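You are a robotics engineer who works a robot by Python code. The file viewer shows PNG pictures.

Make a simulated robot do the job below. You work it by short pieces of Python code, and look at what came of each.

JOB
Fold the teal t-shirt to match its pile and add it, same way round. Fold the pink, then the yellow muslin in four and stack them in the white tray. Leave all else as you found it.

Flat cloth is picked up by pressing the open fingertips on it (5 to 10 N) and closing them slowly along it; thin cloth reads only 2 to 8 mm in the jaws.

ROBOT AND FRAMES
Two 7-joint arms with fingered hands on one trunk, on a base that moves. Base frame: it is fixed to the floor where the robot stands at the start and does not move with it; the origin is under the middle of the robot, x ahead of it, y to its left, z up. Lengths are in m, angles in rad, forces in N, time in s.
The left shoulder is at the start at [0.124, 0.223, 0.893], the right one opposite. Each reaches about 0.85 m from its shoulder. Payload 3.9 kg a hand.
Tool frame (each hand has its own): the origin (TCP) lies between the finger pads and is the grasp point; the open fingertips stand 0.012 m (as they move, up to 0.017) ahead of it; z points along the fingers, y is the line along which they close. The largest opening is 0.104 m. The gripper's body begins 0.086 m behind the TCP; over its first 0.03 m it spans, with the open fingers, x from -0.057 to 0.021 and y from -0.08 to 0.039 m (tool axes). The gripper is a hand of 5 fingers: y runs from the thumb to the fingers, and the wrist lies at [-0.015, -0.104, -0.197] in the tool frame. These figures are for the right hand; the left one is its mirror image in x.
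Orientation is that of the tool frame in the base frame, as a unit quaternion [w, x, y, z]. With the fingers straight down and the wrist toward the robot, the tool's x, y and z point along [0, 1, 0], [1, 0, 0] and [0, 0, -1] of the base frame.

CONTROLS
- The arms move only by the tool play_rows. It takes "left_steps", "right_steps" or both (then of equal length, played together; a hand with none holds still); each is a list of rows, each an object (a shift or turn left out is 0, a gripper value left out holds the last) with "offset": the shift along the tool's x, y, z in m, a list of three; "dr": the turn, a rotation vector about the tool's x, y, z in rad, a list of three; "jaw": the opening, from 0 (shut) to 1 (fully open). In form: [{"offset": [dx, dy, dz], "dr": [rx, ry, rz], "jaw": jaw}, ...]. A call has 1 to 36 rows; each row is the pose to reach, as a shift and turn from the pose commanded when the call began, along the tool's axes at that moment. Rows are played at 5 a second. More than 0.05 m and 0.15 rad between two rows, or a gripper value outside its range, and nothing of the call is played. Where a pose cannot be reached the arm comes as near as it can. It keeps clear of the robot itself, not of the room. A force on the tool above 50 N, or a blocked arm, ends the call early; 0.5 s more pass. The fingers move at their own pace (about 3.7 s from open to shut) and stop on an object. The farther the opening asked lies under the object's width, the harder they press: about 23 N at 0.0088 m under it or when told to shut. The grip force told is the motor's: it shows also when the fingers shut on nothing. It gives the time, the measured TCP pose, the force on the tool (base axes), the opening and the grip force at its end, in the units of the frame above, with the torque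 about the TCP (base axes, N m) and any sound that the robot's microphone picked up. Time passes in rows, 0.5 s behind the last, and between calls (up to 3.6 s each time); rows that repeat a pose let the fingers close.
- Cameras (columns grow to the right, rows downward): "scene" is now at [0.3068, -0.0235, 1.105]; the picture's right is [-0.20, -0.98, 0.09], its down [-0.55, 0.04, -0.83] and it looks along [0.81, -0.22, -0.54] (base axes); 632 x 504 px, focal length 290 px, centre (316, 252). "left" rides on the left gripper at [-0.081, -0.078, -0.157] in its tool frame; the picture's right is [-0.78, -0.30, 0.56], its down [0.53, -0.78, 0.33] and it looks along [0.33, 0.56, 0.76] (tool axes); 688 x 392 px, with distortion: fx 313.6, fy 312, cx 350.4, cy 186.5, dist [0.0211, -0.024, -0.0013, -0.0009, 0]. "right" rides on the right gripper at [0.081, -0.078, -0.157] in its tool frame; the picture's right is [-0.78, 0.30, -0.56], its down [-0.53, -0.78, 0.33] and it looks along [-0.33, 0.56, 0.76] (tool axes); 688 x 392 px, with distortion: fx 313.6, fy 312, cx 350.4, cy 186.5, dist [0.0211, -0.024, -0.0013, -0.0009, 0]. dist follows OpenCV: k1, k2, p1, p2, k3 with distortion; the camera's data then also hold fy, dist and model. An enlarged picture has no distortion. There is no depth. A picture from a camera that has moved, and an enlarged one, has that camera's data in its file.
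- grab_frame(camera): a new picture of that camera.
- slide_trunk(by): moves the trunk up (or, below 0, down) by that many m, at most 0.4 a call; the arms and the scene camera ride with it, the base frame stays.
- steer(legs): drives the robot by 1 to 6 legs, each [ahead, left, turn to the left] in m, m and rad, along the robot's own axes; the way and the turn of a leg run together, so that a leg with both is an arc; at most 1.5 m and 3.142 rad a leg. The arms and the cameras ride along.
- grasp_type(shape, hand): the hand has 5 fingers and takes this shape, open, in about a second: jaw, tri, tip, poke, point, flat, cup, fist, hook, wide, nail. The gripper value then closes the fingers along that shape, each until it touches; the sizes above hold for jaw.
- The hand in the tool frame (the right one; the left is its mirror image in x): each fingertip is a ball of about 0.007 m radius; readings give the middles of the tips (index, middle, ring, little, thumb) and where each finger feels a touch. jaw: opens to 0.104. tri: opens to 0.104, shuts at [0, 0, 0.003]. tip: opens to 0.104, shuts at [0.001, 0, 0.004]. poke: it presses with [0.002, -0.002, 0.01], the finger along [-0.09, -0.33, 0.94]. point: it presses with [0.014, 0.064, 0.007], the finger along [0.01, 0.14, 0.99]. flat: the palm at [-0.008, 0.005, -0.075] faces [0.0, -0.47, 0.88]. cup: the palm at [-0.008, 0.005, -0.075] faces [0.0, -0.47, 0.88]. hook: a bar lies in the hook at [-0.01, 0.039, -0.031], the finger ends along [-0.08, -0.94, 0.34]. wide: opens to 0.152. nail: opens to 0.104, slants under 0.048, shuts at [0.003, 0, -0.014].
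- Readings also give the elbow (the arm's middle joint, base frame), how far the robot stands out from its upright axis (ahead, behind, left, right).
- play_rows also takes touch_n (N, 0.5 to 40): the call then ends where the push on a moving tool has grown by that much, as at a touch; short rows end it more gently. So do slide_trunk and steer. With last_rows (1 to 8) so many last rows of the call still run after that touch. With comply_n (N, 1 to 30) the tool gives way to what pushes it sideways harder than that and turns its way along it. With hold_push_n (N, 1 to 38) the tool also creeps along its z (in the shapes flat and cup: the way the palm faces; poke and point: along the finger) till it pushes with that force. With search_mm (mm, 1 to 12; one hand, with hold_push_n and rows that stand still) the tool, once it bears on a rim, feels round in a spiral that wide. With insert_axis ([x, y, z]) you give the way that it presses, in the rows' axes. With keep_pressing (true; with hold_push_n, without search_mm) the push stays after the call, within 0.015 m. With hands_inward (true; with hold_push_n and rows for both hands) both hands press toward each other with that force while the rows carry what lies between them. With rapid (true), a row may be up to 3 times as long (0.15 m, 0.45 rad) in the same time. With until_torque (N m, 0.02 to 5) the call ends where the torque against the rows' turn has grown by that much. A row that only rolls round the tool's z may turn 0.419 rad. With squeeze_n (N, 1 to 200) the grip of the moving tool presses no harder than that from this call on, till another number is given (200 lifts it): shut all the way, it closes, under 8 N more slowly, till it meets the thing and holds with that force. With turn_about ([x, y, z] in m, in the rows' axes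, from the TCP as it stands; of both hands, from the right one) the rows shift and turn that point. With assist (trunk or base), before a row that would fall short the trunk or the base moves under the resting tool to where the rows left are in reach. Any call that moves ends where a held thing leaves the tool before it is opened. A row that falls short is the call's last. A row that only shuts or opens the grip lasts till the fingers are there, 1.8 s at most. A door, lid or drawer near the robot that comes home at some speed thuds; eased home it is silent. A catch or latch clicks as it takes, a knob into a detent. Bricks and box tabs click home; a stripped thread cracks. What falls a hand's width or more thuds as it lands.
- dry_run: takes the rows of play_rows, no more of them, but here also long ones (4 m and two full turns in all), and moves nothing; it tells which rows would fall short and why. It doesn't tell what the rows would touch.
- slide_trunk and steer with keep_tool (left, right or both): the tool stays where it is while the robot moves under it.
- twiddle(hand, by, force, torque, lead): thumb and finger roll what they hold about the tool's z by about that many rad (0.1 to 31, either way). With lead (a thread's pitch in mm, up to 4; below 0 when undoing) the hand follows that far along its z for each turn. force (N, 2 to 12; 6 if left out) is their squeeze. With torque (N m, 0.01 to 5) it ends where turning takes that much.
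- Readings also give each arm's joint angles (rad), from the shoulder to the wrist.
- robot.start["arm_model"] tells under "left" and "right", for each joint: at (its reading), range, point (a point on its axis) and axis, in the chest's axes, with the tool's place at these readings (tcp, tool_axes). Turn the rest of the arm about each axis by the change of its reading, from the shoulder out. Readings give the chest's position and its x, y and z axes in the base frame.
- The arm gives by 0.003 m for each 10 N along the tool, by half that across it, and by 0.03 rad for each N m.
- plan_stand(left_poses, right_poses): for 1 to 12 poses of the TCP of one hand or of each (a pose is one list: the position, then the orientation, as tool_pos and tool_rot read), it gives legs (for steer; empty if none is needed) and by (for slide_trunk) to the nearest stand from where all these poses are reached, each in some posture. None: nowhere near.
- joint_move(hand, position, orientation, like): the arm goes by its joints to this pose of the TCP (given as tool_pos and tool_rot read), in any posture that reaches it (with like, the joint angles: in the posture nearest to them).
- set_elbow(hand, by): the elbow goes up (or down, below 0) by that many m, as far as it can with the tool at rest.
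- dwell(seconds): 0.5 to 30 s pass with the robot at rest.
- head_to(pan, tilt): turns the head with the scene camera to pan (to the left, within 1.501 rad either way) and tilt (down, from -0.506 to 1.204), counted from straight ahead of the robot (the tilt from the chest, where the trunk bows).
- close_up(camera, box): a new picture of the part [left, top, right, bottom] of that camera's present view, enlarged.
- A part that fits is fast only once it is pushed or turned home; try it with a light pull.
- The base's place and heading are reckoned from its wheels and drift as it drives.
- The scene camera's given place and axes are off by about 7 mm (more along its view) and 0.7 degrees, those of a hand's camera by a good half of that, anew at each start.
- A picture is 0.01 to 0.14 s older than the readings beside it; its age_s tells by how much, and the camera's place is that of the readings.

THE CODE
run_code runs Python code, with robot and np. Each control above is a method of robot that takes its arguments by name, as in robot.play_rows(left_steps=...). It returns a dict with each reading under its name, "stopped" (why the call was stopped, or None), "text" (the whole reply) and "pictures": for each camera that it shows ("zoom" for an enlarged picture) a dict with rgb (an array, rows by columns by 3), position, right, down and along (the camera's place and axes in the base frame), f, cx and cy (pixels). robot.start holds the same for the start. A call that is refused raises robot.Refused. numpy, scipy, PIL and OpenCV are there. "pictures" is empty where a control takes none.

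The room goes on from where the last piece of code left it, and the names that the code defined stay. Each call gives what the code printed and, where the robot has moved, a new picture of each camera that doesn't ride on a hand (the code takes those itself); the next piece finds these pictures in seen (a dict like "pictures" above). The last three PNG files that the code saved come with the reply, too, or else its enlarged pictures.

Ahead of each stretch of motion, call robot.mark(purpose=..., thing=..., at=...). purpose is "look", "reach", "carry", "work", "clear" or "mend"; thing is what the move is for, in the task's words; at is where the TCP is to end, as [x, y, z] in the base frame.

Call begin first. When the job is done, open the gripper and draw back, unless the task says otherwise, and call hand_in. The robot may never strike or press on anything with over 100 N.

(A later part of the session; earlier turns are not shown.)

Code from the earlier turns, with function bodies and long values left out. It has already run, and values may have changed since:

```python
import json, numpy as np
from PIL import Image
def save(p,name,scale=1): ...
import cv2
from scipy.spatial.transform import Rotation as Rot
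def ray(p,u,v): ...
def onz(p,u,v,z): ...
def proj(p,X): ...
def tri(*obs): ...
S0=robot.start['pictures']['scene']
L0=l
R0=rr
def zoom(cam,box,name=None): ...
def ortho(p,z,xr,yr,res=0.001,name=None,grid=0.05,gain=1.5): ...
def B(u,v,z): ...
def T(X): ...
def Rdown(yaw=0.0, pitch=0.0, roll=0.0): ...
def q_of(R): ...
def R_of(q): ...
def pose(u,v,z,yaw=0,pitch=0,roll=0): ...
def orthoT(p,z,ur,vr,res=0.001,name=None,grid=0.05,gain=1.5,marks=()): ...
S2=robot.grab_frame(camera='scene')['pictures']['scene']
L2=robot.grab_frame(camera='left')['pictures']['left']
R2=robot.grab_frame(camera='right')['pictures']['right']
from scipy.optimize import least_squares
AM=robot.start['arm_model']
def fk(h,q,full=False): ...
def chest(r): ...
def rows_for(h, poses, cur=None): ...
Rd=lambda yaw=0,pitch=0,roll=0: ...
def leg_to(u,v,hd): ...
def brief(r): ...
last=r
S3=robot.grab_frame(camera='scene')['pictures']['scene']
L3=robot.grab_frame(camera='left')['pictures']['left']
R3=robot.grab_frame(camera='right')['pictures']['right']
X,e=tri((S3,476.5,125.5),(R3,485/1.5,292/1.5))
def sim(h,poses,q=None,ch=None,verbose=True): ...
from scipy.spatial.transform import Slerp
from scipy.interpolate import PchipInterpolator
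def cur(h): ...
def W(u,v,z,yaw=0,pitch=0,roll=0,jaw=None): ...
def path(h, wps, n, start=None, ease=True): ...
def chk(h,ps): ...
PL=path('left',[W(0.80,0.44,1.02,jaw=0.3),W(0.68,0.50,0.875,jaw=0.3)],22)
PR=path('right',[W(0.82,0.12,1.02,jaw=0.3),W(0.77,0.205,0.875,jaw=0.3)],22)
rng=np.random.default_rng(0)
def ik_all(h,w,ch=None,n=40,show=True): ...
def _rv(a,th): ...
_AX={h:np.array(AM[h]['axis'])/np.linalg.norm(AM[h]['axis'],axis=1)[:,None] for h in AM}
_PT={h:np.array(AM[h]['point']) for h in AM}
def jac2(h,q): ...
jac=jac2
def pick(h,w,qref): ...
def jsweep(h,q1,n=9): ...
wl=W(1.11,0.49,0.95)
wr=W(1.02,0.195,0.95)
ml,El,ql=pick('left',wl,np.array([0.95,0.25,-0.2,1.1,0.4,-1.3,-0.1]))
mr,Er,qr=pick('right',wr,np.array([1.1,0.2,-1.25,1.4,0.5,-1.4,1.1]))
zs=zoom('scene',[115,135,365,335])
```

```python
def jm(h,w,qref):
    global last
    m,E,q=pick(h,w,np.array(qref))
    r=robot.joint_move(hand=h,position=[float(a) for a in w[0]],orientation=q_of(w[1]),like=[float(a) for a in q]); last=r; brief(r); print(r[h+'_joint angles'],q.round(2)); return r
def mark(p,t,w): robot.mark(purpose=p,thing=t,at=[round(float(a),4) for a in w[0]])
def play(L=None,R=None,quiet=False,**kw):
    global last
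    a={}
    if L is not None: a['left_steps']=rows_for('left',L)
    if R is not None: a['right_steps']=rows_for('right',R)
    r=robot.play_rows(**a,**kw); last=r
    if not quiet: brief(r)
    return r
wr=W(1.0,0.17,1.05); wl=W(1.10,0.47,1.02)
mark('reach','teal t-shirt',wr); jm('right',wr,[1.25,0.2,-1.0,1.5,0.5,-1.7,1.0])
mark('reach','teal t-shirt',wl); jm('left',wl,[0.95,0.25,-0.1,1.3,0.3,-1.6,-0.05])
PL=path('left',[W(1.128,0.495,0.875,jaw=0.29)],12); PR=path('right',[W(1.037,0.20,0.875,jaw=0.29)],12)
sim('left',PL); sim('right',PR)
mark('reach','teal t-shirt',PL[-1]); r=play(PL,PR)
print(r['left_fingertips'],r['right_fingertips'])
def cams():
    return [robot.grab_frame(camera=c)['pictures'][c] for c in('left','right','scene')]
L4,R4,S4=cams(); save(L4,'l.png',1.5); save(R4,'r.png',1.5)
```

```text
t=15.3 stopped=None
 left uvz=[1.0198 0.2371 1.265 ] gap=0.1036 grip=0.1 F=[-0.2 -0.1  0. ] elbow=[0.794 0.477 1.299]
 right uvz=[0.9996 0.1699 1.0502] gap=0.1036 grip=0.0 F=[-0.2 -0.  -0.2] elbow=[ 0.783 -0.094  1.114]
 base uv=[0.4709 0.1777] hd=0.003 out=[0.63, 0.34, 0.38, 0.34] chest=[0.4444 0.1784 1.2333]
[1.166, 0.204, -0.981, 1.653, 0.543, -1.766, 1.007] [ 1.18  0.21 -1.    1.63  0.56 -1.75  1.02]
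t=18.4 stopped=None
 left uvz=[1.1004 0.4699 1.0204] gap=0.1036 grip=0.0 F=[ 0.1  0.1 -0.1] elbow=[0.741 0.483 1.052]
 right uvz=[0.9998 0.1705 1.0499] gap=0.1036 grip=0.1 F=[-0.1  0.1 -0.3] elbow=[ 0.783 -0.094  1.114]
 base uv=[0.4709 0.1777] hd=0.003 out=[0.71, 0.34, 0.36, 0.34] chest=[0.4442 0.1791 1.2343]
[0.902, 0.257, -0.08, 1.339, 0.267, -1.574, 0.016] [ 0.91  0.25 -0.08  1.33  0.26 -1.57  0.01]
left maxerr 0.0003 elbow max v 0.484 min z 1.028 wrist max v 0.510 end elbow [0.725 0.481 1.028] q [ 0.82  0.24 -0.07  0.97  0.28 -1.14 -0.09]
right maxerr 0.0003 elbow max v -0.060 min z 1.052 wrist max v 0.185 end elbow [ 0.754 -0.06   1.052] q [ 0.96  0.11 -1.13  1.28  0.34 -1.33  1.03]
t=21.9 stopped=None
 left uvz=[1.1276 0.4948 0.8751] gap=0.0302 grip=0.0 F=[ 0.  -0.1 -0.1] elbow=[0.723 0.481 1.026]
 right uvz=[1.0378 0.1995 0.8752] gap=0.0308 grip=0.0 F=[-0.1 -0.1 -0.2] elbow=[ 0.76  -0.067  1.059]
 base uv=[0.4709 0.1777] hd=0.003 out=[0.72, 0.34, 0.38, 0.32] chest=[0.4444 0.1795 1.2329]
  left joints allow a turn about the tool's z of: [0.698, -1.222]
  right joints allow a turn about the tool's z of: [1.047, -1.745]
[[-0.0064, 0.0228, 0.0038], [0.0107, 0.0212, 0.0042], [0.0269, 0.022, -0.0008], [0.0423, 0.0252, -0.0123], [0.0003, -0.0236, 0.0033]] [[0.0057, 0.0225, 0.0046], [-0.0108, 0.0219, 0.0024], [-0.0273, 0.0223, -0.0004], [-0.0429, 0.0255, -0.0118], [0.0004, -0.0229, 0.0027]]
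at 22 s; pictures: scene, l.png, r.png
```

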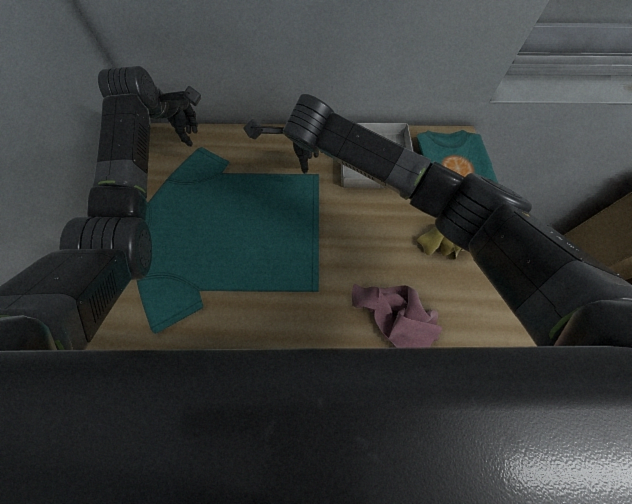

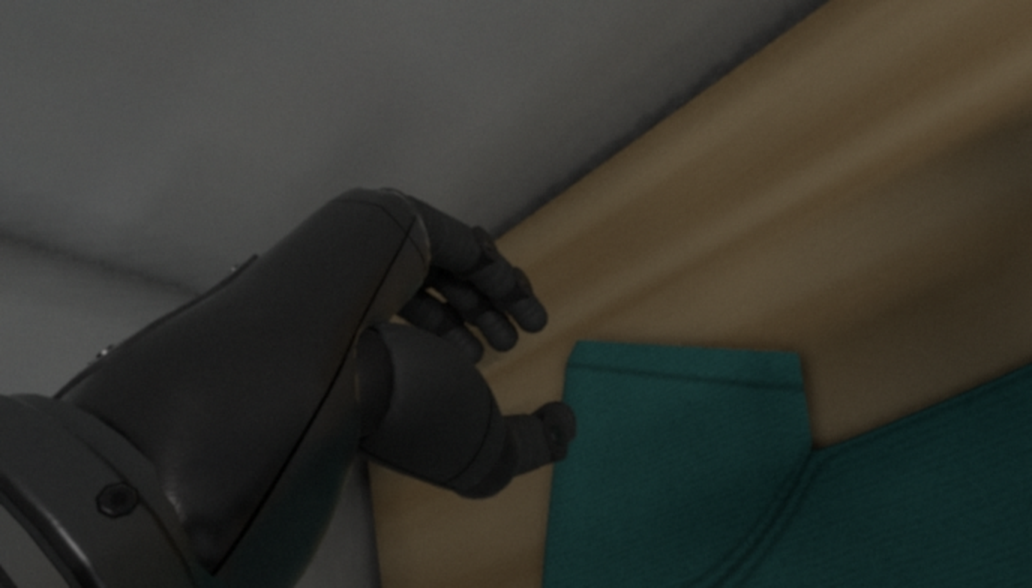

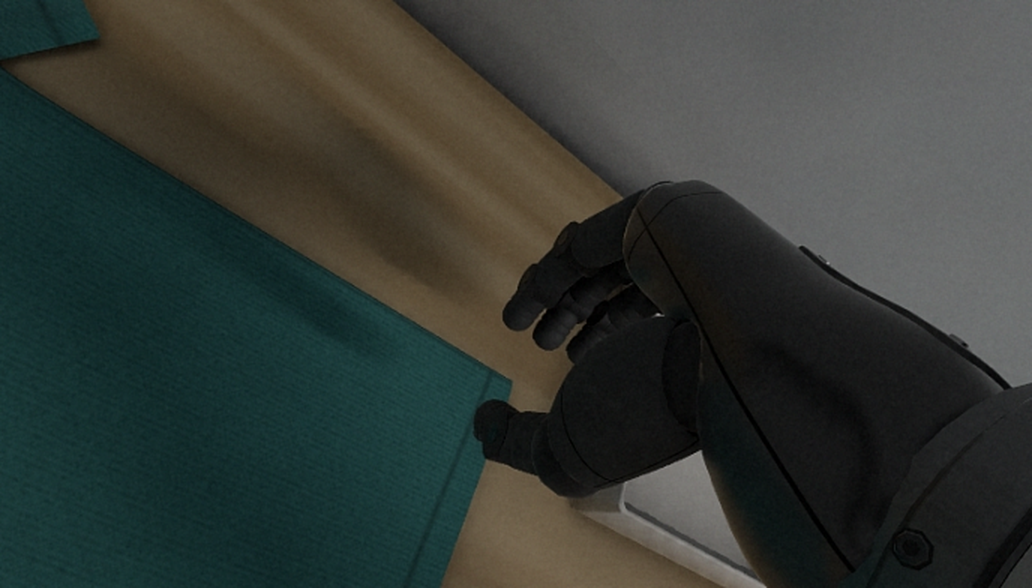

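```python
def tips(h,r=None):
    r=r or last; return np.array(r[h+'_tool_pos'])+np.array(r[h+'_fingertips'])@R_of(r[h+'_tool_rot']).T
def overlay(p,pts,name,gain=2.0,rad=0.007,scale=1):
    im=np.clip(np.asarray(p['rgb']).astype(float)*gain,0,255).astype(np.uint8).copy()
    if scale!=1: im=cv2.resize(im,None,fx=scale,fy=scale,interpolation=cv2.INTER_CUBIC)
    if pts is not None:
      for X,uv in zip(pts,proj(p,pts)):
        d=(X-p['position'])@p['along']; cv2.circle(im,(int(uv[0]*scale),int(uv[1]*scale)),max(2,int(p['f']*rad/d*scale)),(255,255,0),1)
    Image.fromarray(im).save(name)
zl=zoom('left',[290,150,560,330]); zr=zoom('right',[230,150,450,320])
overlay(zl,tips('left'),'l.png',scale=1.5); overlay(zr,tips('right'),'r.png',scale=1.5)
print('sleeve tip',[ (T(X),e) for X,e in [tri((L4,576/1.5,341/1.5),(L3,533/1.5,422/1.5)),tri((L4,576/1.5,341/1.5),(S3,200.5,146.5))]])
print('armpit',[ (T(X),e) for X,e in [tri((L4,812/1.5,449/1.5),(R4,2/1.5,62/1.5))]])
print('sleeve low',[ (T(X),e) for X,e in [tri((L4,799/1.5,353/1.5),(R4,101/1.5,39/1.5))]])
print('hem',[ (T(X),e) for X,e in [tri((R4,512/1.5,380/1.5),(R3,95/1.5,209/1.5)),tri((R4,512/1.5,380/1.5),(S3,318.5,174))]])
for z in(0.81,0.815,0.82): print(z,T(onz(L4,576/1.5,341/1.5,z)),T(onz(R4,512/1.5,380/1.5,z)))
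```

```text
sleeve tip [(array([1.1653, 0.5007, 0.7995]), [0.0019, 0.0019]), (array([1.1442, 0.4893, 0.8372]), [0.0039, 0.0039])]
armpit [(array([1.0663, 0.424 , 0.8083]), [0.0014, 0.0014])]
sleeve low [(array([1.0987, 0.4081, 0.8129]), [0.0022, 0.0022])]
hem [(array([1.0624, 0.1662, 0.8041]), [0.0007, 0.0007]), (array([1.0563, 0.1727, 0.8223]), [0.0032, 0.0032])]
0.81 [1.1583 0.4955 0.81  ] [1.059  0.1692 0.81  ]
0.815 [1.1558 0.4937 0.815 ] [1.0568 0.1717 0.815 ]
0.82 [1.1534 0.4918 0.82  ] [1.0545 0.1742 0.82  ]
at 22 s; pictures: l.png, r.png
```

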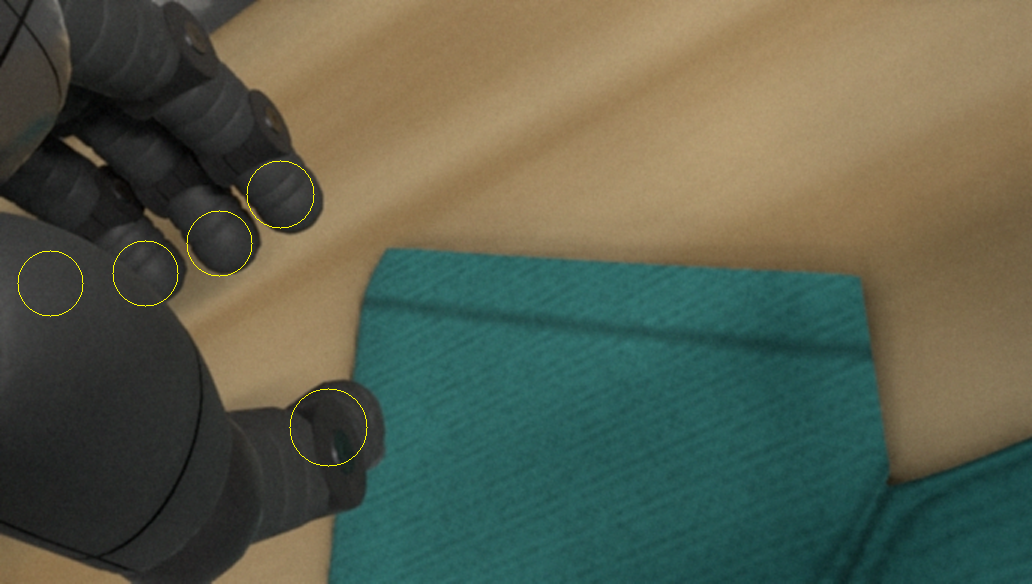

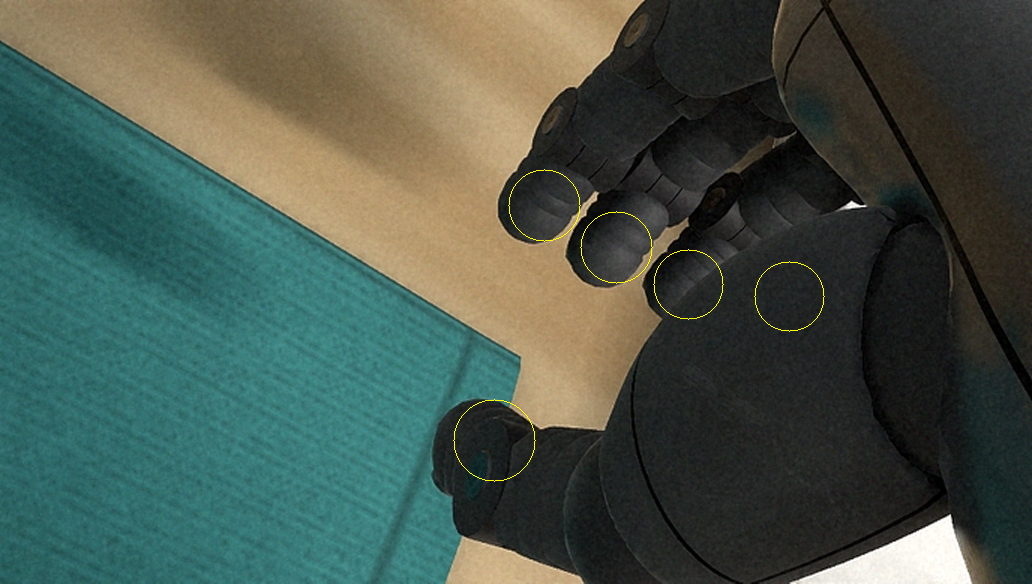

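```python
PL=[W(1.126,0.495,z) for z in(0.862,0.85,0.84,0.832,0.826,0.822,0.818,0.814,0.81)]
PR=[W(u,v,z) for u,v,z in zip([1.036,1.035]+[1.034]*7,[0.196,0.193]+[0.191]*7,(0.862,0.85,0.84,0.832,0.826,0.822,0.818,0.814,0.81))]
mark('reach','teal t-shirt',W(1.126,0.495,0.82)); r=play(PL,PR,touch_n=3)
print(r['text'])
L5,R5,S5=cams()
zl=zoom('left',[290,150,560,330]); zr=zoom('right',[230,150,450,320])
overlay(zl,None,'l.png',scale=1.2); overlay(zr,None,'r.png',scale=1.2)
```

```text
t=25.4 stopped=stopped in row 9 (right hand): the force on the tool changed by as much as was asked; the commanded pose now lies on the row's line, as far along as the tool got
 left uvz=[1.1264 0.4945 0.8155] gap=0.0290 grip=0.0 F=[-0.4 -0.1  1.3] elbow=[0.719 0.475 1.02 ]
 right uvz=[1.0344 0.1903 0.8144] gap=0.0310 grip=0.1 F=[-0.1  0.3  1.4] elbow=[ 0.746 -0.065  1.039]
 base uv=[0.4709 0.1777] hd=0.003 out=[0.72, 0.34, 0.38, 0.32] chest=[0.4441 0.1794 1.2332]
  left joints allow a turn about the tool's z of: [0.524, -1.047]
  right joints allow a turn about the tool's z of: [1.047, -1.571]
  stopped in row 9 (right hand): the force on the tool changed by as much as was asked; the commanded pose now lies on the row's line, as far along as the tool got
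time: 25.4
left_tool_pos: [1.2127, 0.2065, 0.8155]
left_tool_rot: [0.001, 0.79, 0.613, -0.001]
left_ft_force: [-0.4, 0.0, 1.3]
left_ft_torque: [0.0, -0.04, 0.01]
left_finger_gap: 0.029
left_grasp_force: 0.0
left_shape: jaw
left_fingertips: [[-0.0064, 0.0228, 0.0038], [0.0107, 0.0212, 0.0042], [0.0269, 0.022, -0.0008], [0.0423, 0.0252, -0.0123], [0.0003, -0.0236, 0.0033]]
left_joint angles: [0.785, 0.229, -0.073, 0.84, 0.295, -0.976, -0.131]
left_elbow: [0.813, 0.286, 1.02]
right_tool_pos: [1.0497, -0.0663, 0.8144]
right_tool_rot: [0.001, 0.79, 0.613, -0.001]
right_ft_force: [0.0, 0.3, 1.4]
right_ft_torque: [0.0, 0.03, -0.01]
right_finger_gap: 0.031
right_grasp_force: 0.1
right_shape: jaw
right_fingertips: [[0.0057, 0.0225, 0.0046], [-0.0108, 0.0219, 0.0024], [-0.0273, 0.0223, -0.0004], [-0.0429, 0.0255, -0.0118], [0.0004, -0.0229, 0.0027]]
right_joint angles: [0.923, 0.122, -1.232, 1.194, 0.314, -1.192, 1.105]
right_elbow: [0.708, -0.244, 1.039]
left joints allow a turn about the tool's z of: [0.524, -1.047]
right joints allow a turn about the tool's z of: [1.047, -1.571]
trunk travel left (down, up): [-0.347, 0.044]
robot x, y, heading: [0.4999, 0.0582, -0.242]
stands out: [0.72, 0.34, 0.38, 0.32]
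chest position: [0.4743, 0.0663, 1.2332]
chest axes: [[0.9706, -0.2405, -0.0101], [0.2405, 0.9707, -0.001], [0.0101, -0.0015, 0.9999]]
head pan, tilt: [-0.002, 1.098]
stopped in row 9 (right hand): the force on the tool changed by as much as was asked; the commanded pose now lies on the row's line, as far along as the tool got
at 25 s; pictures: scene, l.png, r.png
```

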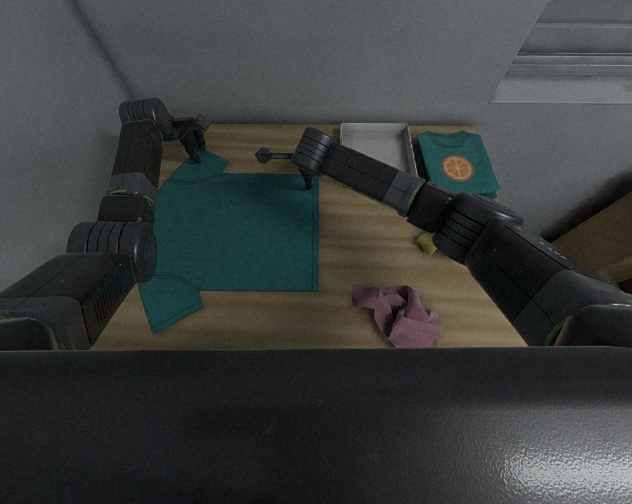

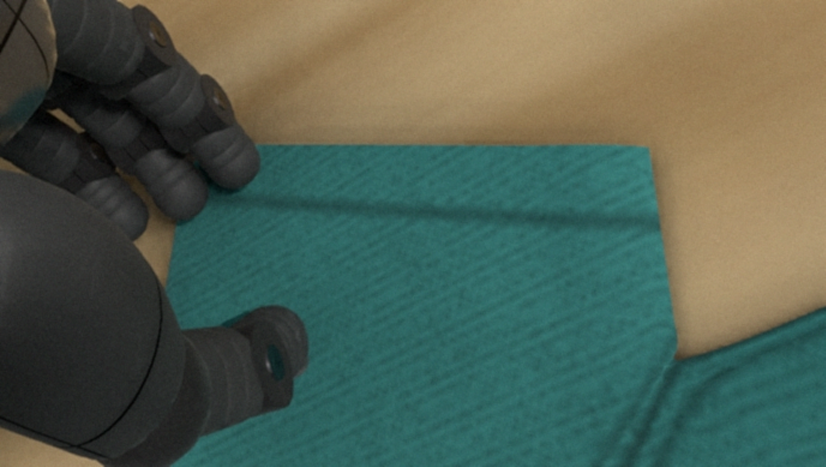

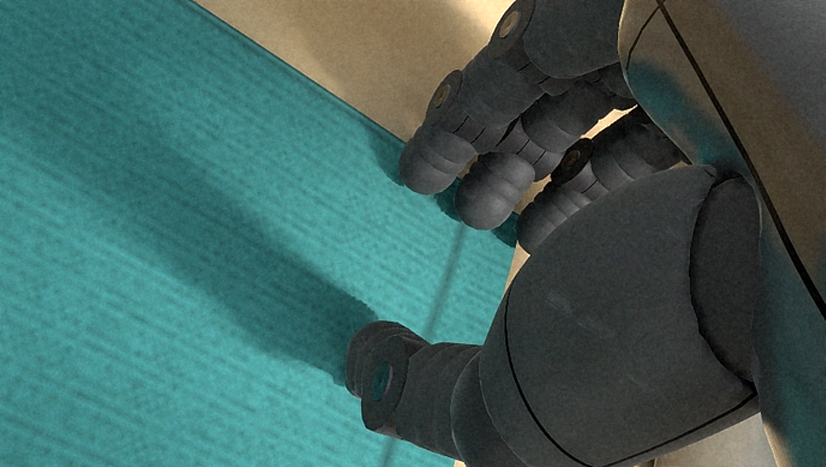

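```python
def pinch_rows(h,j0,keep='thumb',pre=4,step=0.04,post=3):
    p,R=cur(h); out=[(p,R,None)]*pre
    sgn={'thumb':-1,'fingers':1,None:0}[keep]
    js=list(np.arange(j0-step,0.065,-step))+[0]
    for j in js: out.append((p+R[:,1]*sgn*0.052*(j0-max(j,0.04)),R,j))
    return out+[out[-1]]*post
PL=pinch_rows('left',0.29); PR=pinch_rows('right',0.29)
mark('work','teal t-shirt',PL[-1]); r=play(PL,PR,hold_push_n=7)
print(r['left_fingertips'],r['right_fingertips'])
def handviews():
    global zl,zr
    zl=zoom('left',[260,130,560,340]); zr=zoom('right',[170,130,470,340])
    a=np.clip(np.hstack([zl['rgb'],zr['rgb']]).astype(float)*2,0,255).astype(np.uint8); Image.fromarray(a).save('h.png')
handviews()
```

```text
t=28.5 stopped=None
 left uvz=[1.1149 0.4945 0.8141] gap=0.0070 grip=22.8 F=[1.7 1.1 7.6] elbow=[0.706 0.478 1.007]
 right uvz=[1.0225 0.19   0.8135] gap=0.0068 grip=22.7 F=[ 0.6 -1.6  9.3] elbow=[ 0.74  -0.072  1.033]
 base uv=[0.4709 0.1777] hd=0.003 out=[0.7, 0.34, 0.38, 0.33] chest=[0.4421 0.1785 1.2333]
  left_mean force: [1.65, -0.38, 7.57]
  right_mean force: [1.46, -0.76, 8.64]
  left joints allow a turn about the tool's z of: [0.698, -1.222]
  right joints allow a turn about the tool's z of: [1.047, -1.745]
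[[-0.0064, 0.0121, 0.0042], [0.0104, 0.0069, 0.0015], [0.0267, 0.0059, 0.0001], [0.0419, 0.0078, -0.0126], [-0.0011, -0.0007, -0.0007]] [[0.0076, 0.0131, 0.0032], [-0.0106, 0.0089, 0.0033], [-0.0272, 0.0066, 0.0007], [-0.0414, 0.0095, -0.0117], [0.0024, -0.0005, -0.0005]]
at 29 s; pictures: scene, h.png
```

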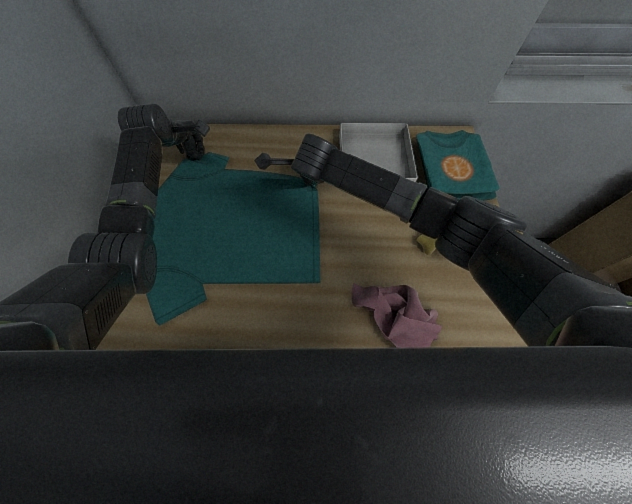

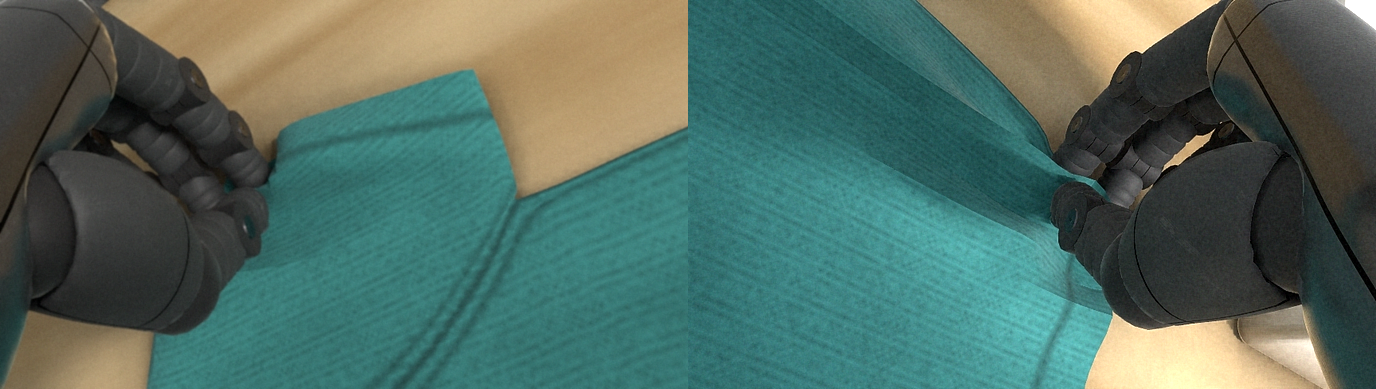

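```python
def corr(p,x,drift=None):
    q=dict(p); A=np.stack([p['right'],p['down'],p['along']],1); Uu,_,Vt=np.linalg.svd(A); A=Uu@Vt
    pos=np.array(p['position'])+A@x[:3]; A=A@Rot.from_rotvec(x[3:6]).as_matrix()
    if drift is not None:
        Rz=Rot.from_euler('z',drift[2]).as_matrix(); pos=Rz@pos+np.array([drift[0],drift[1],0]); A=Rz@A
    q['position']=pos; q['right'],q['down'],q['along']=A.T; return q
obs=[]
def add(p,cam,early,sc,d,sig):
    for k,(a,b) in d.items(): obs.append((p,cam,early,k,np.array([a/sc,b/sc]),sig))
def viaT(p,z,d): return {k:tuple(proj(p,B(a,b,z))[0]) for k,(a,b) in d.items()}
add(zs,0,0,1,viaT(zs,0.818,dict(hf=(1.0635,0.171),hn=(0.7355,0.1735),ft=(1.161,0.502),fl=(1.105,0.4145),fa=(1.067,0.4275),na=(0.7365,0.4295),nl=(0.7015,0.416),nt=(0.6465,0.505))),1.0)
add(S3,0,0,1,dict(tfr=(476.5,125.5),yfl=(339,123.5),yfr=(407,123.5),ynr=(416.5,178),ynl=(342,178),o=(456.5,168)),1.0)
add(L4,1,0,1.5,dict(ft=(576,341),fl=(799,353),fa=(812,449)),1.2)
add(R4,2,0,1.5,dict(hf=(512,380),fa=(2,62),fl=(101,39)),1.2)
add(L3,1,0,1.5,dict(hf=(790,379),ft=(533,422),fl=(598,433),yfl=(763,238),yfr=(928,144),ynl=(873,390)),1.2)
add(R3,2,0,1.5,dict(hf=(95,209),yfl=(238,144),yfr=(367,228),ynr=(283,346),ynl=(118,256),tfr=(485,292),o=(381,364)),1.2)
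add(L2,1,1,1.3,dict(hf=(573,81),hn=(618,232),nt=(445,336),nl=(484,296),ft=(429,122),fl=(460,122)),1.2)
add(R2,2,1,1.3,dict(hn=(169,107),hf=(319,41),tnr=(323,394),o=(448,166),yfl=(390,32),ynl=(329,67),ynr=(402,135),yfr=(449,97)),1.2)
add(S2,0,1,1,viaT(S2,0.81,dict(hf=(1.085,0.18),hn=(0.749,0.179),ft=(1.187,0.519),nt=(0.657,0.518),fl=(1.131,0.431),nl=(0.711,0.429),o=(1.134,-0.195),tnr=(0.579,-0.283))),0.8)
add(S0,0,1,1,dict(tnr=(551,350),hn=(245,250),hf=(275,185)),1.2)
add(L0,1,1,1.5,dict(hn=(627,150)),1.5); add(R0,2,1,1.5,dict(tnr=(481,431)),1.5)
names=sorted({o[3] for o in obs}); X0={}
for o in obs: X0.setdefault(o[3],onz(o[0],*o[4],0.81))
zk={k:0.804 for k in('hf','hn','ft','fl','fa','na','nl','nt')}; zk.update(tnr=0.801,tfr=0.801)
def resid(x):
    res=[]; P=dict(zip(names,x[21:].reshape(-1,3)))
    for p,cam,early,k,uv,sig in obs:
        res+=list((proj(corr(p,x[cam*6:cam*6+6],x[18:21] if early else None),P[k])[0]-uv)/sig)
    res+=list(x[:6]/np.array([.005,.005,.008,.009,.009,.009]))+list(x[6:18]/np.tile([.003,.003,.004,.005,.005,.005],2))+list(x[18:21]/0.01)
    res+=[(P[k][2]-z)/0.0015 for k,z in zk.items()]
    return np.array(res)
sol=least_squares(resid,np.r_[np.zeros(21),np.concatenate([X0[k] for k in names])],loss='soft_l1'); x=sol.x
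CAL={'scene':x[:6],'left':x[6:12],'right':x[12:18]}; print(CAL,x[18:21],np.sqrt(np.mean(sol.fun**2)))
for k,P in zip(names,x[21:].reshape(-1,3)): print(k,T(P))
def C(p,cam): return corr(p,CAL[cam])
def grab(cam): return C(robot.grab_frame(camera=cam)['pictures'][cam],cam)
def czoom(cam,box): return C(zoom(cam,box),cam)
def topview(ur,vr,z=0.804,res=0.0006,name='o1.png',grid=0.02,marks=(),gain=1.6):
    s=grab('scene'); uv=proj(s,[B(a,b,z) for a in ur for b in vr])
    box=[max(0,uv[:,0].min()-3),max(0,uv[:,1].min()-3),min(632,uv[:,0].max()+3),min(504,uv[:,1].max()+3)]
    zz=czoom('scene',[int(b) for b in box]); orthoT(zz,z,ur,vr,res=res,grid=grid,name=name,marks=marks,gain=gain); return zz
topview((0.62,1.2),(0.12,0.7),marks=[T(t) for h in('left','right') for t in tips(h)]);
```

```text
{'scene': array([ 0.0007,  0.0017, -0.0005, -0.0118,  0.0044,  0.0044]), 'left': array([-0.0017,  0.0014,  0.0032, -0.0081,  0.0009, -0.0026]), 'right': array([ 0.0017,  0.0003,  0.0016, -0.0044, -0.0047,  0.0011])} [-0.0076  0.0016 -0.0019] 0.6608236601498506
fa [1.0675 0.4264 0.8029]
fl [1.1013 0.4108 0.8059]
ft [1.1594 0.5002 0.8042]
hf [1.0609 0.1658 0.8041]
hn [0.7306 0.1702 0.8037]
na [0.7328 0.4309 0.804 ]
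nl [0.6971 0.4178 0.8038]
nt [0.6419 0.5087 0.8041]
o [ 1.0505 -0.1926  0.8375]
tfr [ 1.2489 -0.3019  0.8011]
tnr [ 0.5625 -0.2914  0.8007]
yfl [1.214  0.1028 0.837 ]
yfr [ 1.21   -0.0846  0.8398]
ynl [1.0155 0.1057 0.834 ]
ynr [ 1.0127 -0.0815  0.8421]
at 29 s; pictures: o1.png
```

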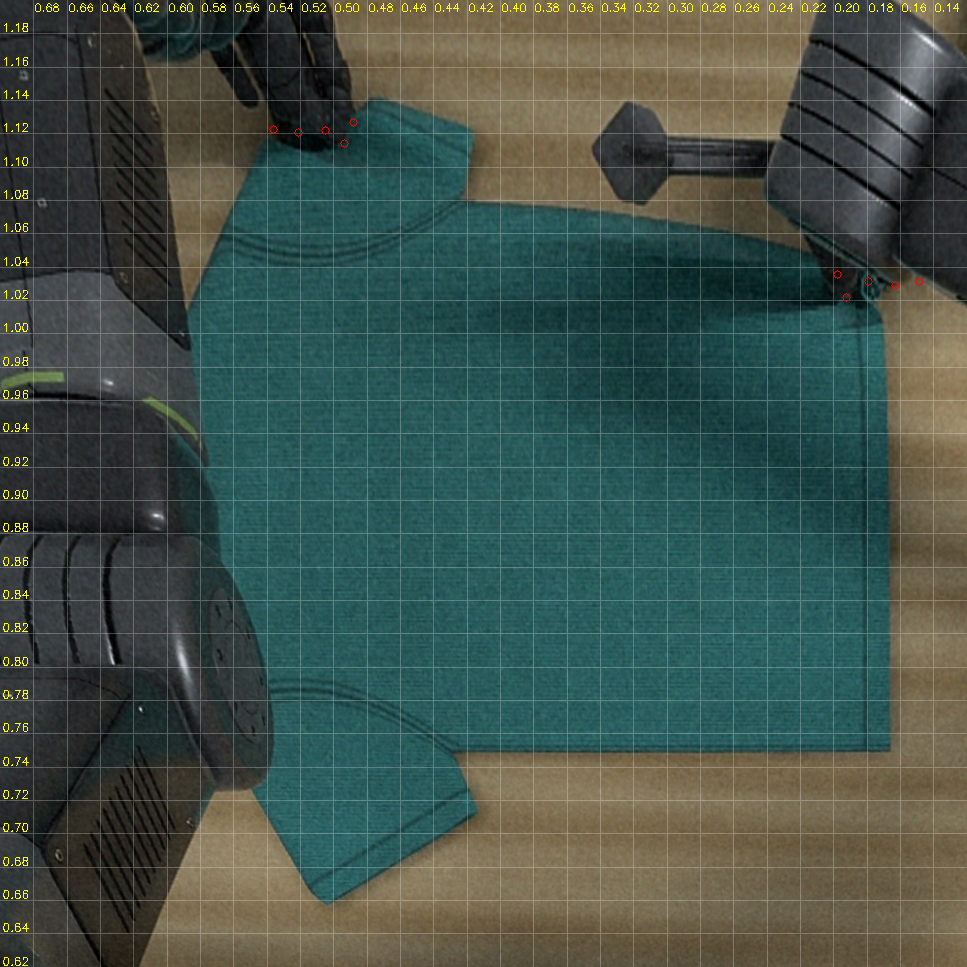

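```python
PL=path('left',[W(1.108,0.494,0.85),W(1.07,0.493,0.895),W(1.005,0.492,0.918)],12)
PR=path('right',[W(1.021,0.19,0.826),W(1.012,0.19,0.84),W(0.997,0.19,0.848)],12)
sim('left',PL)
mark('work','teal t-shirt',PL[-1]); r=play(PL,PR)
print(r['left_fingertips'],r['right_fingertips'])
L6,R6,S6=cams()
def both(gain=2.0):
    a=np.clip(np.hstack([robot.grab_frame(camera=c)['pictures'][c]['rgb'] for c in('left','right')]).astype(float)*gain,0,255).astype(np.uint8); Image.fromarray(a).save('b.png')
both(); handviews()
```

```text
left maxerr 0.0002 elbow max v 0.508 min z 0.965 wrist max v 0.510 end elbow [0.637 0.508 0.965] q [ 0.48  0.33  0.01  1.68  0.32 -1.51  0.02]
t=32.0 stopped=None
 left uvz=[1.0043 0.4925 0.9129] gap=0.0012 grip=22.9 F=[ 0.1  0.  -0.1] elbow=[0.638 0.509 0.965]
 right uvz=[0.9964 0.19   0.843 ] gap=0.0032 grip=22.7 F=[ 0.   0.2 -0.3] elbow=[ 0.739 -0.086  1.034]
 base uv=[0.4709 0.1777] hd=0.003 out=[0.58, 0.34, 0.39, 0.34] chest=[0.4434 0.1794 1.2332]
  left joints allow a turn about the tool's z of: [2.094, -2.793]
  right joints allow a turn about the tool's z of: [1.222, -2.094]
[[-0.0075, 0.0074, 0.0043], [0.0123, 0.0054, 0.0034], [0.0268, 0.0021, -0.0002], [0.0433, 0.0038, -0.0117], [-0.0014, 0.0055, -0.0023]] [[0.0067, 0.0134, 0.0052], [-0.0125, 0.0068, 0.0031], [-0.0274, 0.0032, -0.0009], [-0.0423, 0.0059, -0.013], [0.002, -0.0003, -0.0004]]
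at 32 s; pictures: scene, b.png, h.png
```

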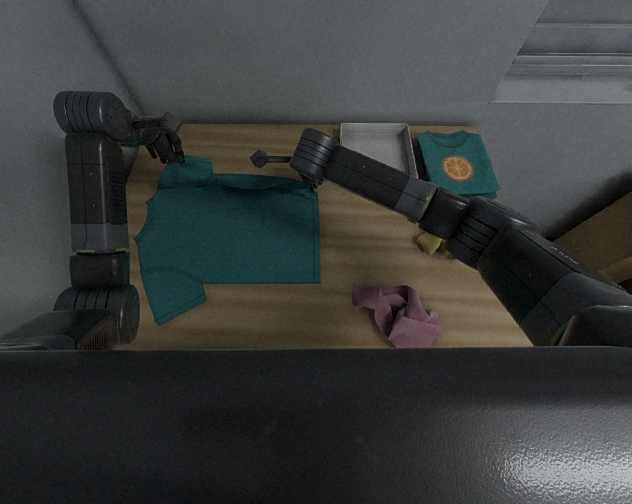

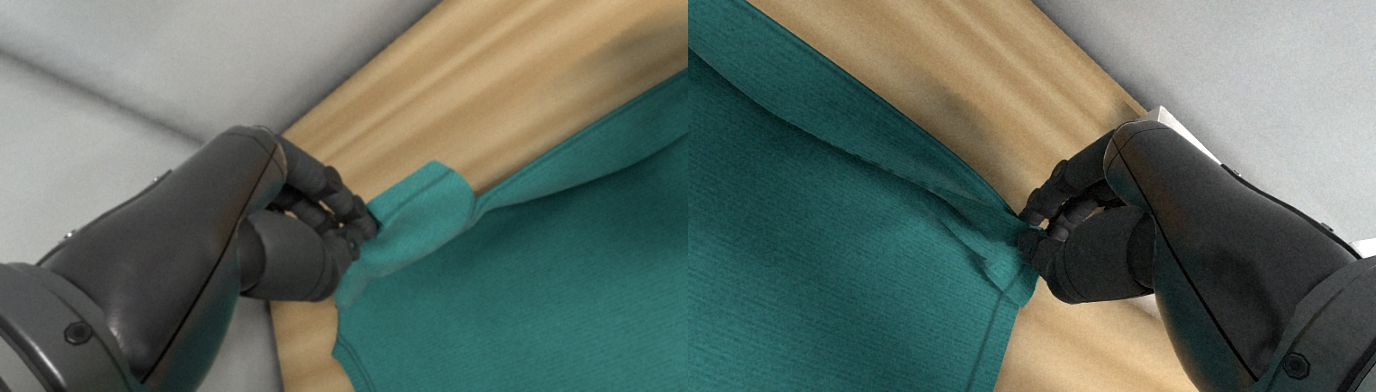

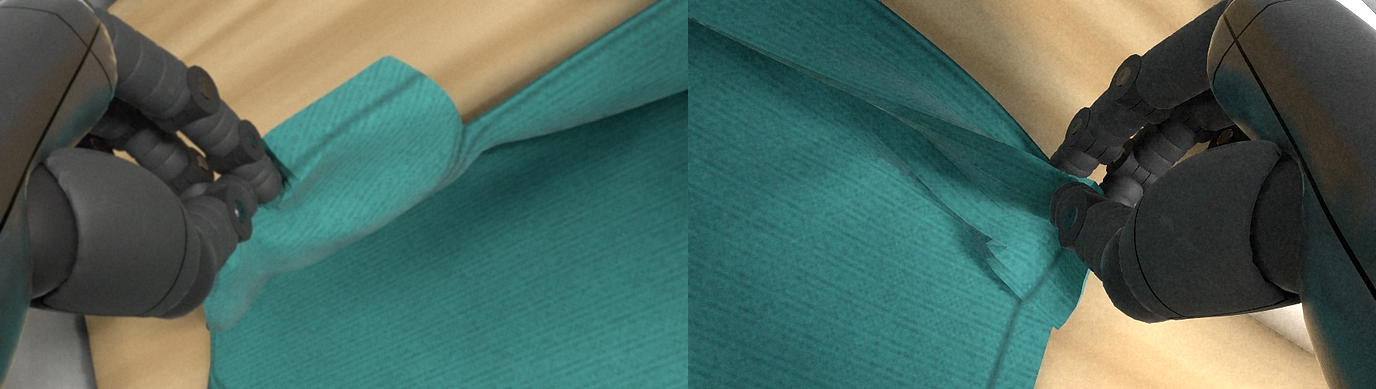

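```python
PL=path('left',[W(0.945,0.492,0.895,pitch=0.4),W(0.897,0.492,0.845,pitch=0.55)],12)
PR=path('right',[W(0.983,0.19,0.843,pitch=0.4),W(0.970,0.19,0.835,pitch=0.6)],12)
sim('left',PL); sim('right',PR)
d=robot.dry_run(left_steps=rows_for('left',PL),right_steps=rows_for('right',PR)); print(d['text'])
if 'would fall short' not in d['text']:
    mark('work','teal t-shirt',PL[-1]); r=play(PL,PR)
    both(); topview((0.62,1.2),(0.12,0.7),marks=[T(t) for h in('left','right') for t in tips(h)]);
```

```text
left maxerr 0.0002 elbow max v 0.510 min z 0.917 wrist max v 0.507 end elbow [0.405 0.485 0.924] q [-0.3   0.24  0.18  2.02  0.38 -0.56 -0.1 ]
right maxerr 0.0003 elbow max v -0.087 min z 0.986 wrist max v 0.176 end elbow [ 0.686 -0.112  0.986] q [ 0.69  0.27 -1.45  1.6  -0.55 -1.3   1.59]
every row is in reach
left fingertips at the last pose, as now bent (base frame): [[0.996, 0.249, 0.845], [0.998, 0.269, 0.845], [0.998, 0.285, 0.846], [0.997, 0.302, 0.857], [0.992, 0.258, 0.85]]
right fingertips at the last pose, as now bent (base frame): [[1.002, -0.047, 0.838], [0.991, -0.064, 0.836], [0.984, -0.077, 0.837], [0.975, -0.091, 0.848], [0.987, -0.048, 0.835]]
t=35.7 stopped=None
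 left uvz=[0.8969 0.4912 0.8446] gap=0.0012 grip=23.1 F=[-0.2 -0.1  0. ] elbow=[0.405 0.485 0.926]
 right uvz=[0.9691 0.1913 0.8348] gap=0.0032 grip=23.5 F=[-0.2  0.3 -0.2] elbow=[ 0.686 -0.112  0.985]
 base uv=[0.4709 0.1777] hd=0.003 out=[0.53, 0.34, 0.38, 0.35] chest=[0.4415 0.1792 1.2333]
  left joints allow a turn about the tool's z of: [0.873, -0.349]
  right joints allow a turn about the tool's z of: [1.222, -1.92]
at 36 s; pictures: scene, b.png, o1.png
```

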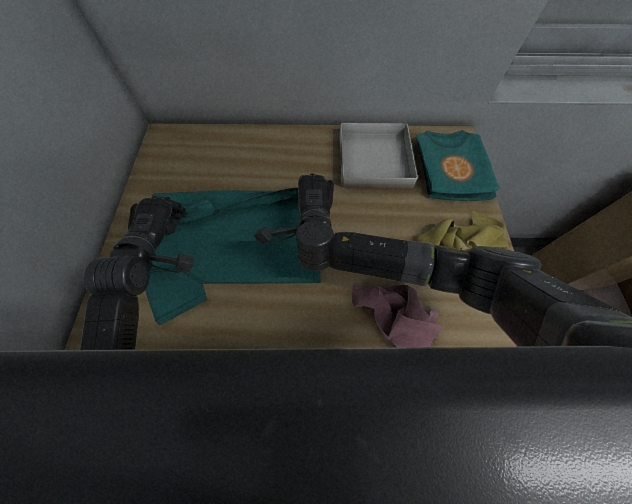

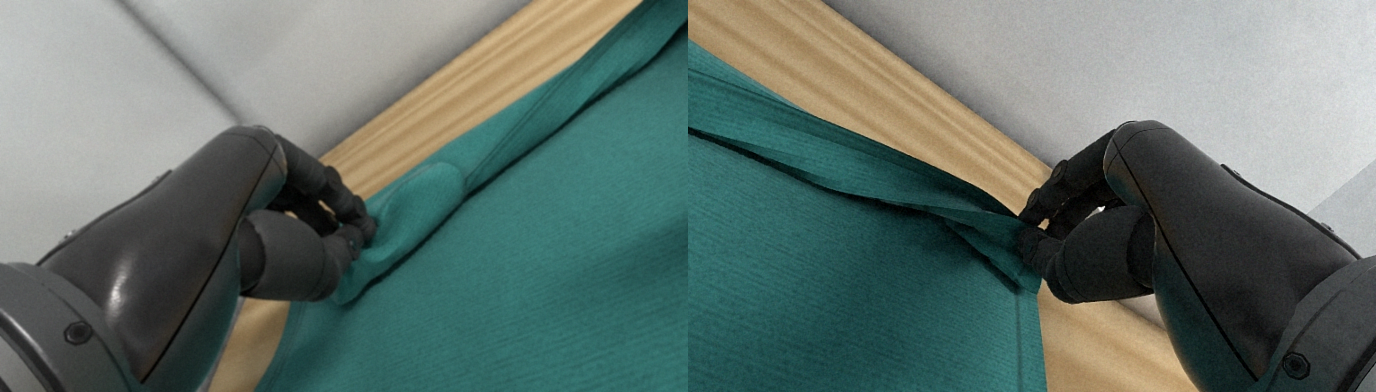

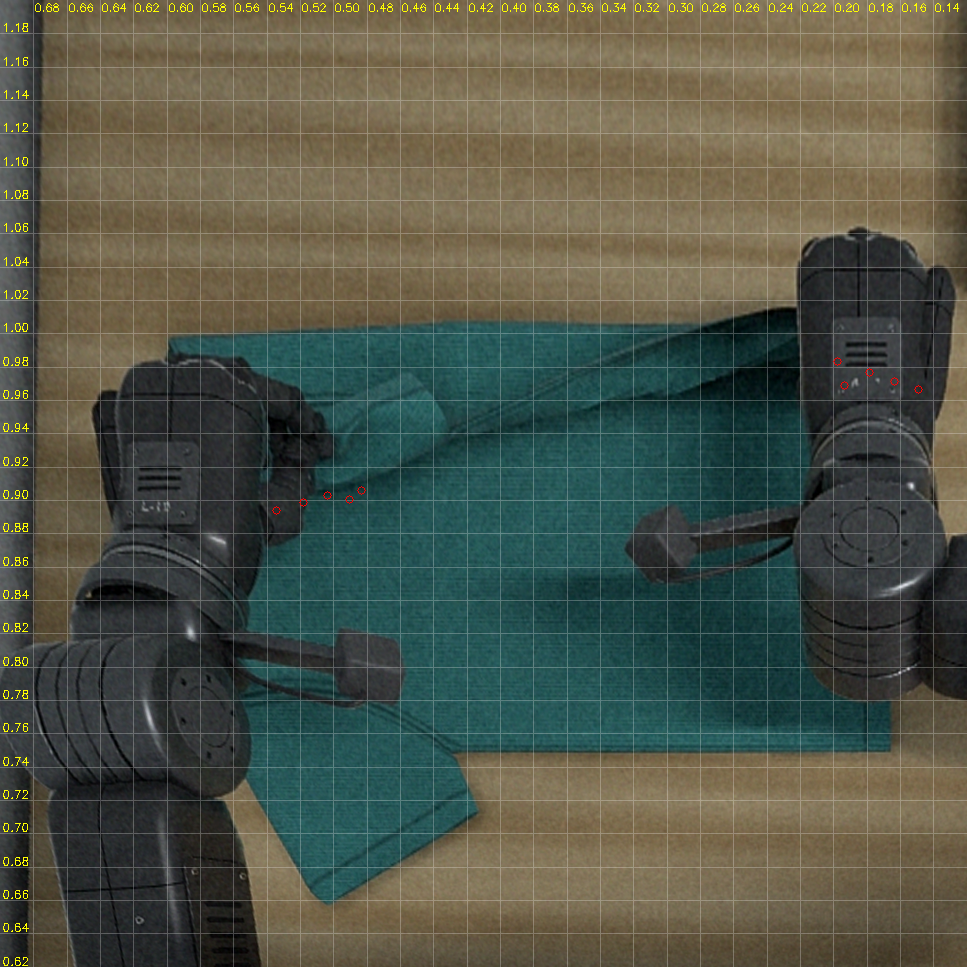

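```python
PL=[W(0.897,0.492,0.843,pitch=0.55,jaw=j) for j in(0,0,0.06,0.12,0.18)]+path('left',[W(0.897,0.492,0.86,pitch=0.5,jaw=0.29),W(0.90,0.492,0.93,pitch=0.3,jaw=0.29)],8)
PR=[W(0.969,0.191,0.833,pitch=0.6,jaw=j) for j in(0.06,0.12,0.18,0.24,0.29)]+path('right',[W(0.967,0.19,0.85,pitch=0.55,jaw=0.29),W(0.95,0.15,0.92,pitch=0.3,jaw=0.29)],8)
mark('clear','teal t-shirt',PL[-1]); r=play(PL,PR)
both(); topview((0.62,1.2),(0.12,0.7));
```

```text
t=40.0 stopped=None
 left uvz=[0.9002 0.4916 0.9302] gap=0.0280 grip=0.0 F=[-0.1 -0.  -0.1] elbow=[0.485 0.513 0.925]
 right uvz=[0.9508 0.1488 0.9192] gap=0.0300 grip=0.1 F=[-0.1  0.2 -0.3] elbow=[ 0.711 -0.155  1.026]
 base uv=[0.4709 0.1777] hd=0.003 out=[0.53, 0.34, 0.4, 0.4] chest=[0.442  0.1789 1.2333]
  left joints allow a turn about the tool's z of: [4.014, -0.873]
  right joints allow a turn about the tool's z of: [1.047, -4.363]
at 40 s; pictures: scene, b.png, o1.png
```

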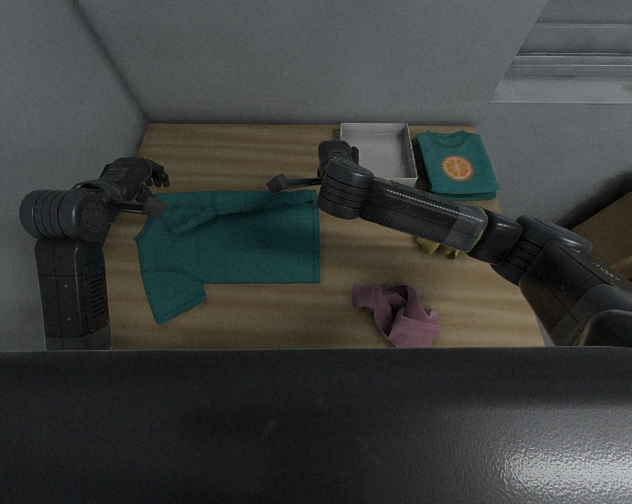

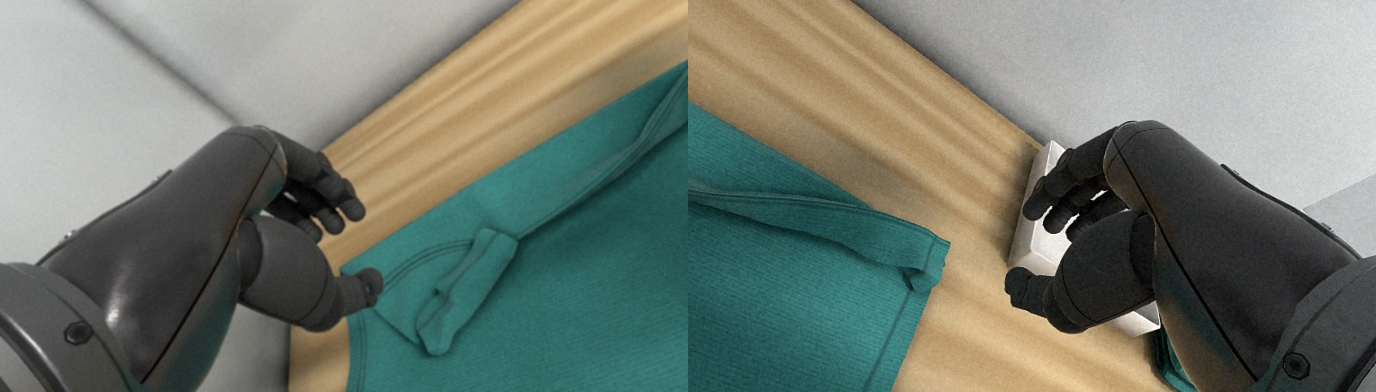

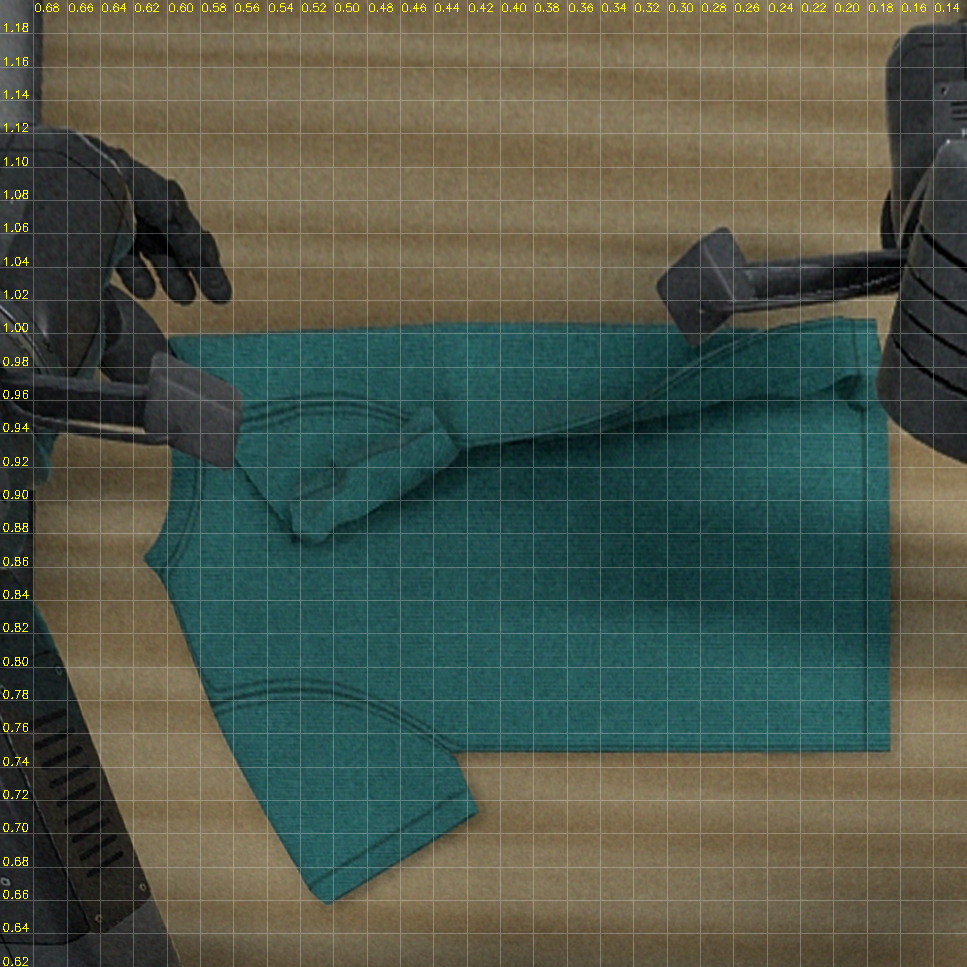

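```python
def show(ps,name,gain=2.0,scale=1):
    ims=[np.asarray(p['rgb']) for p in ps]; H=max(i.shape[0] for i in ims)
    ims=[np.pad(i,((0,H-i.shape[0]),(0,0),(0,0))) for i in ims]
    a=np.clip(np.hstack(ims).astype(float)*gain,0,255).astype(np.uint8)
    if scale!=1: a=cv2.resize(a,None,fx=scale,fy=scale,interpolation=cv2.INTER_CUBIC)
    Image.fromarray(a).save(name)
a1=czoom('left',[340,200,600,370]); a2=czoom('right',[60,170,290,320])
b1=czoom('scene',[150,175,255,255]); b2=czoom('scene',[230,165,335,245])
show([a1,a2],'h.png',2.5); show([b1,b2],'s.png',2.2)
```

```text
at 40 s; pictures: h.png, s.png
```

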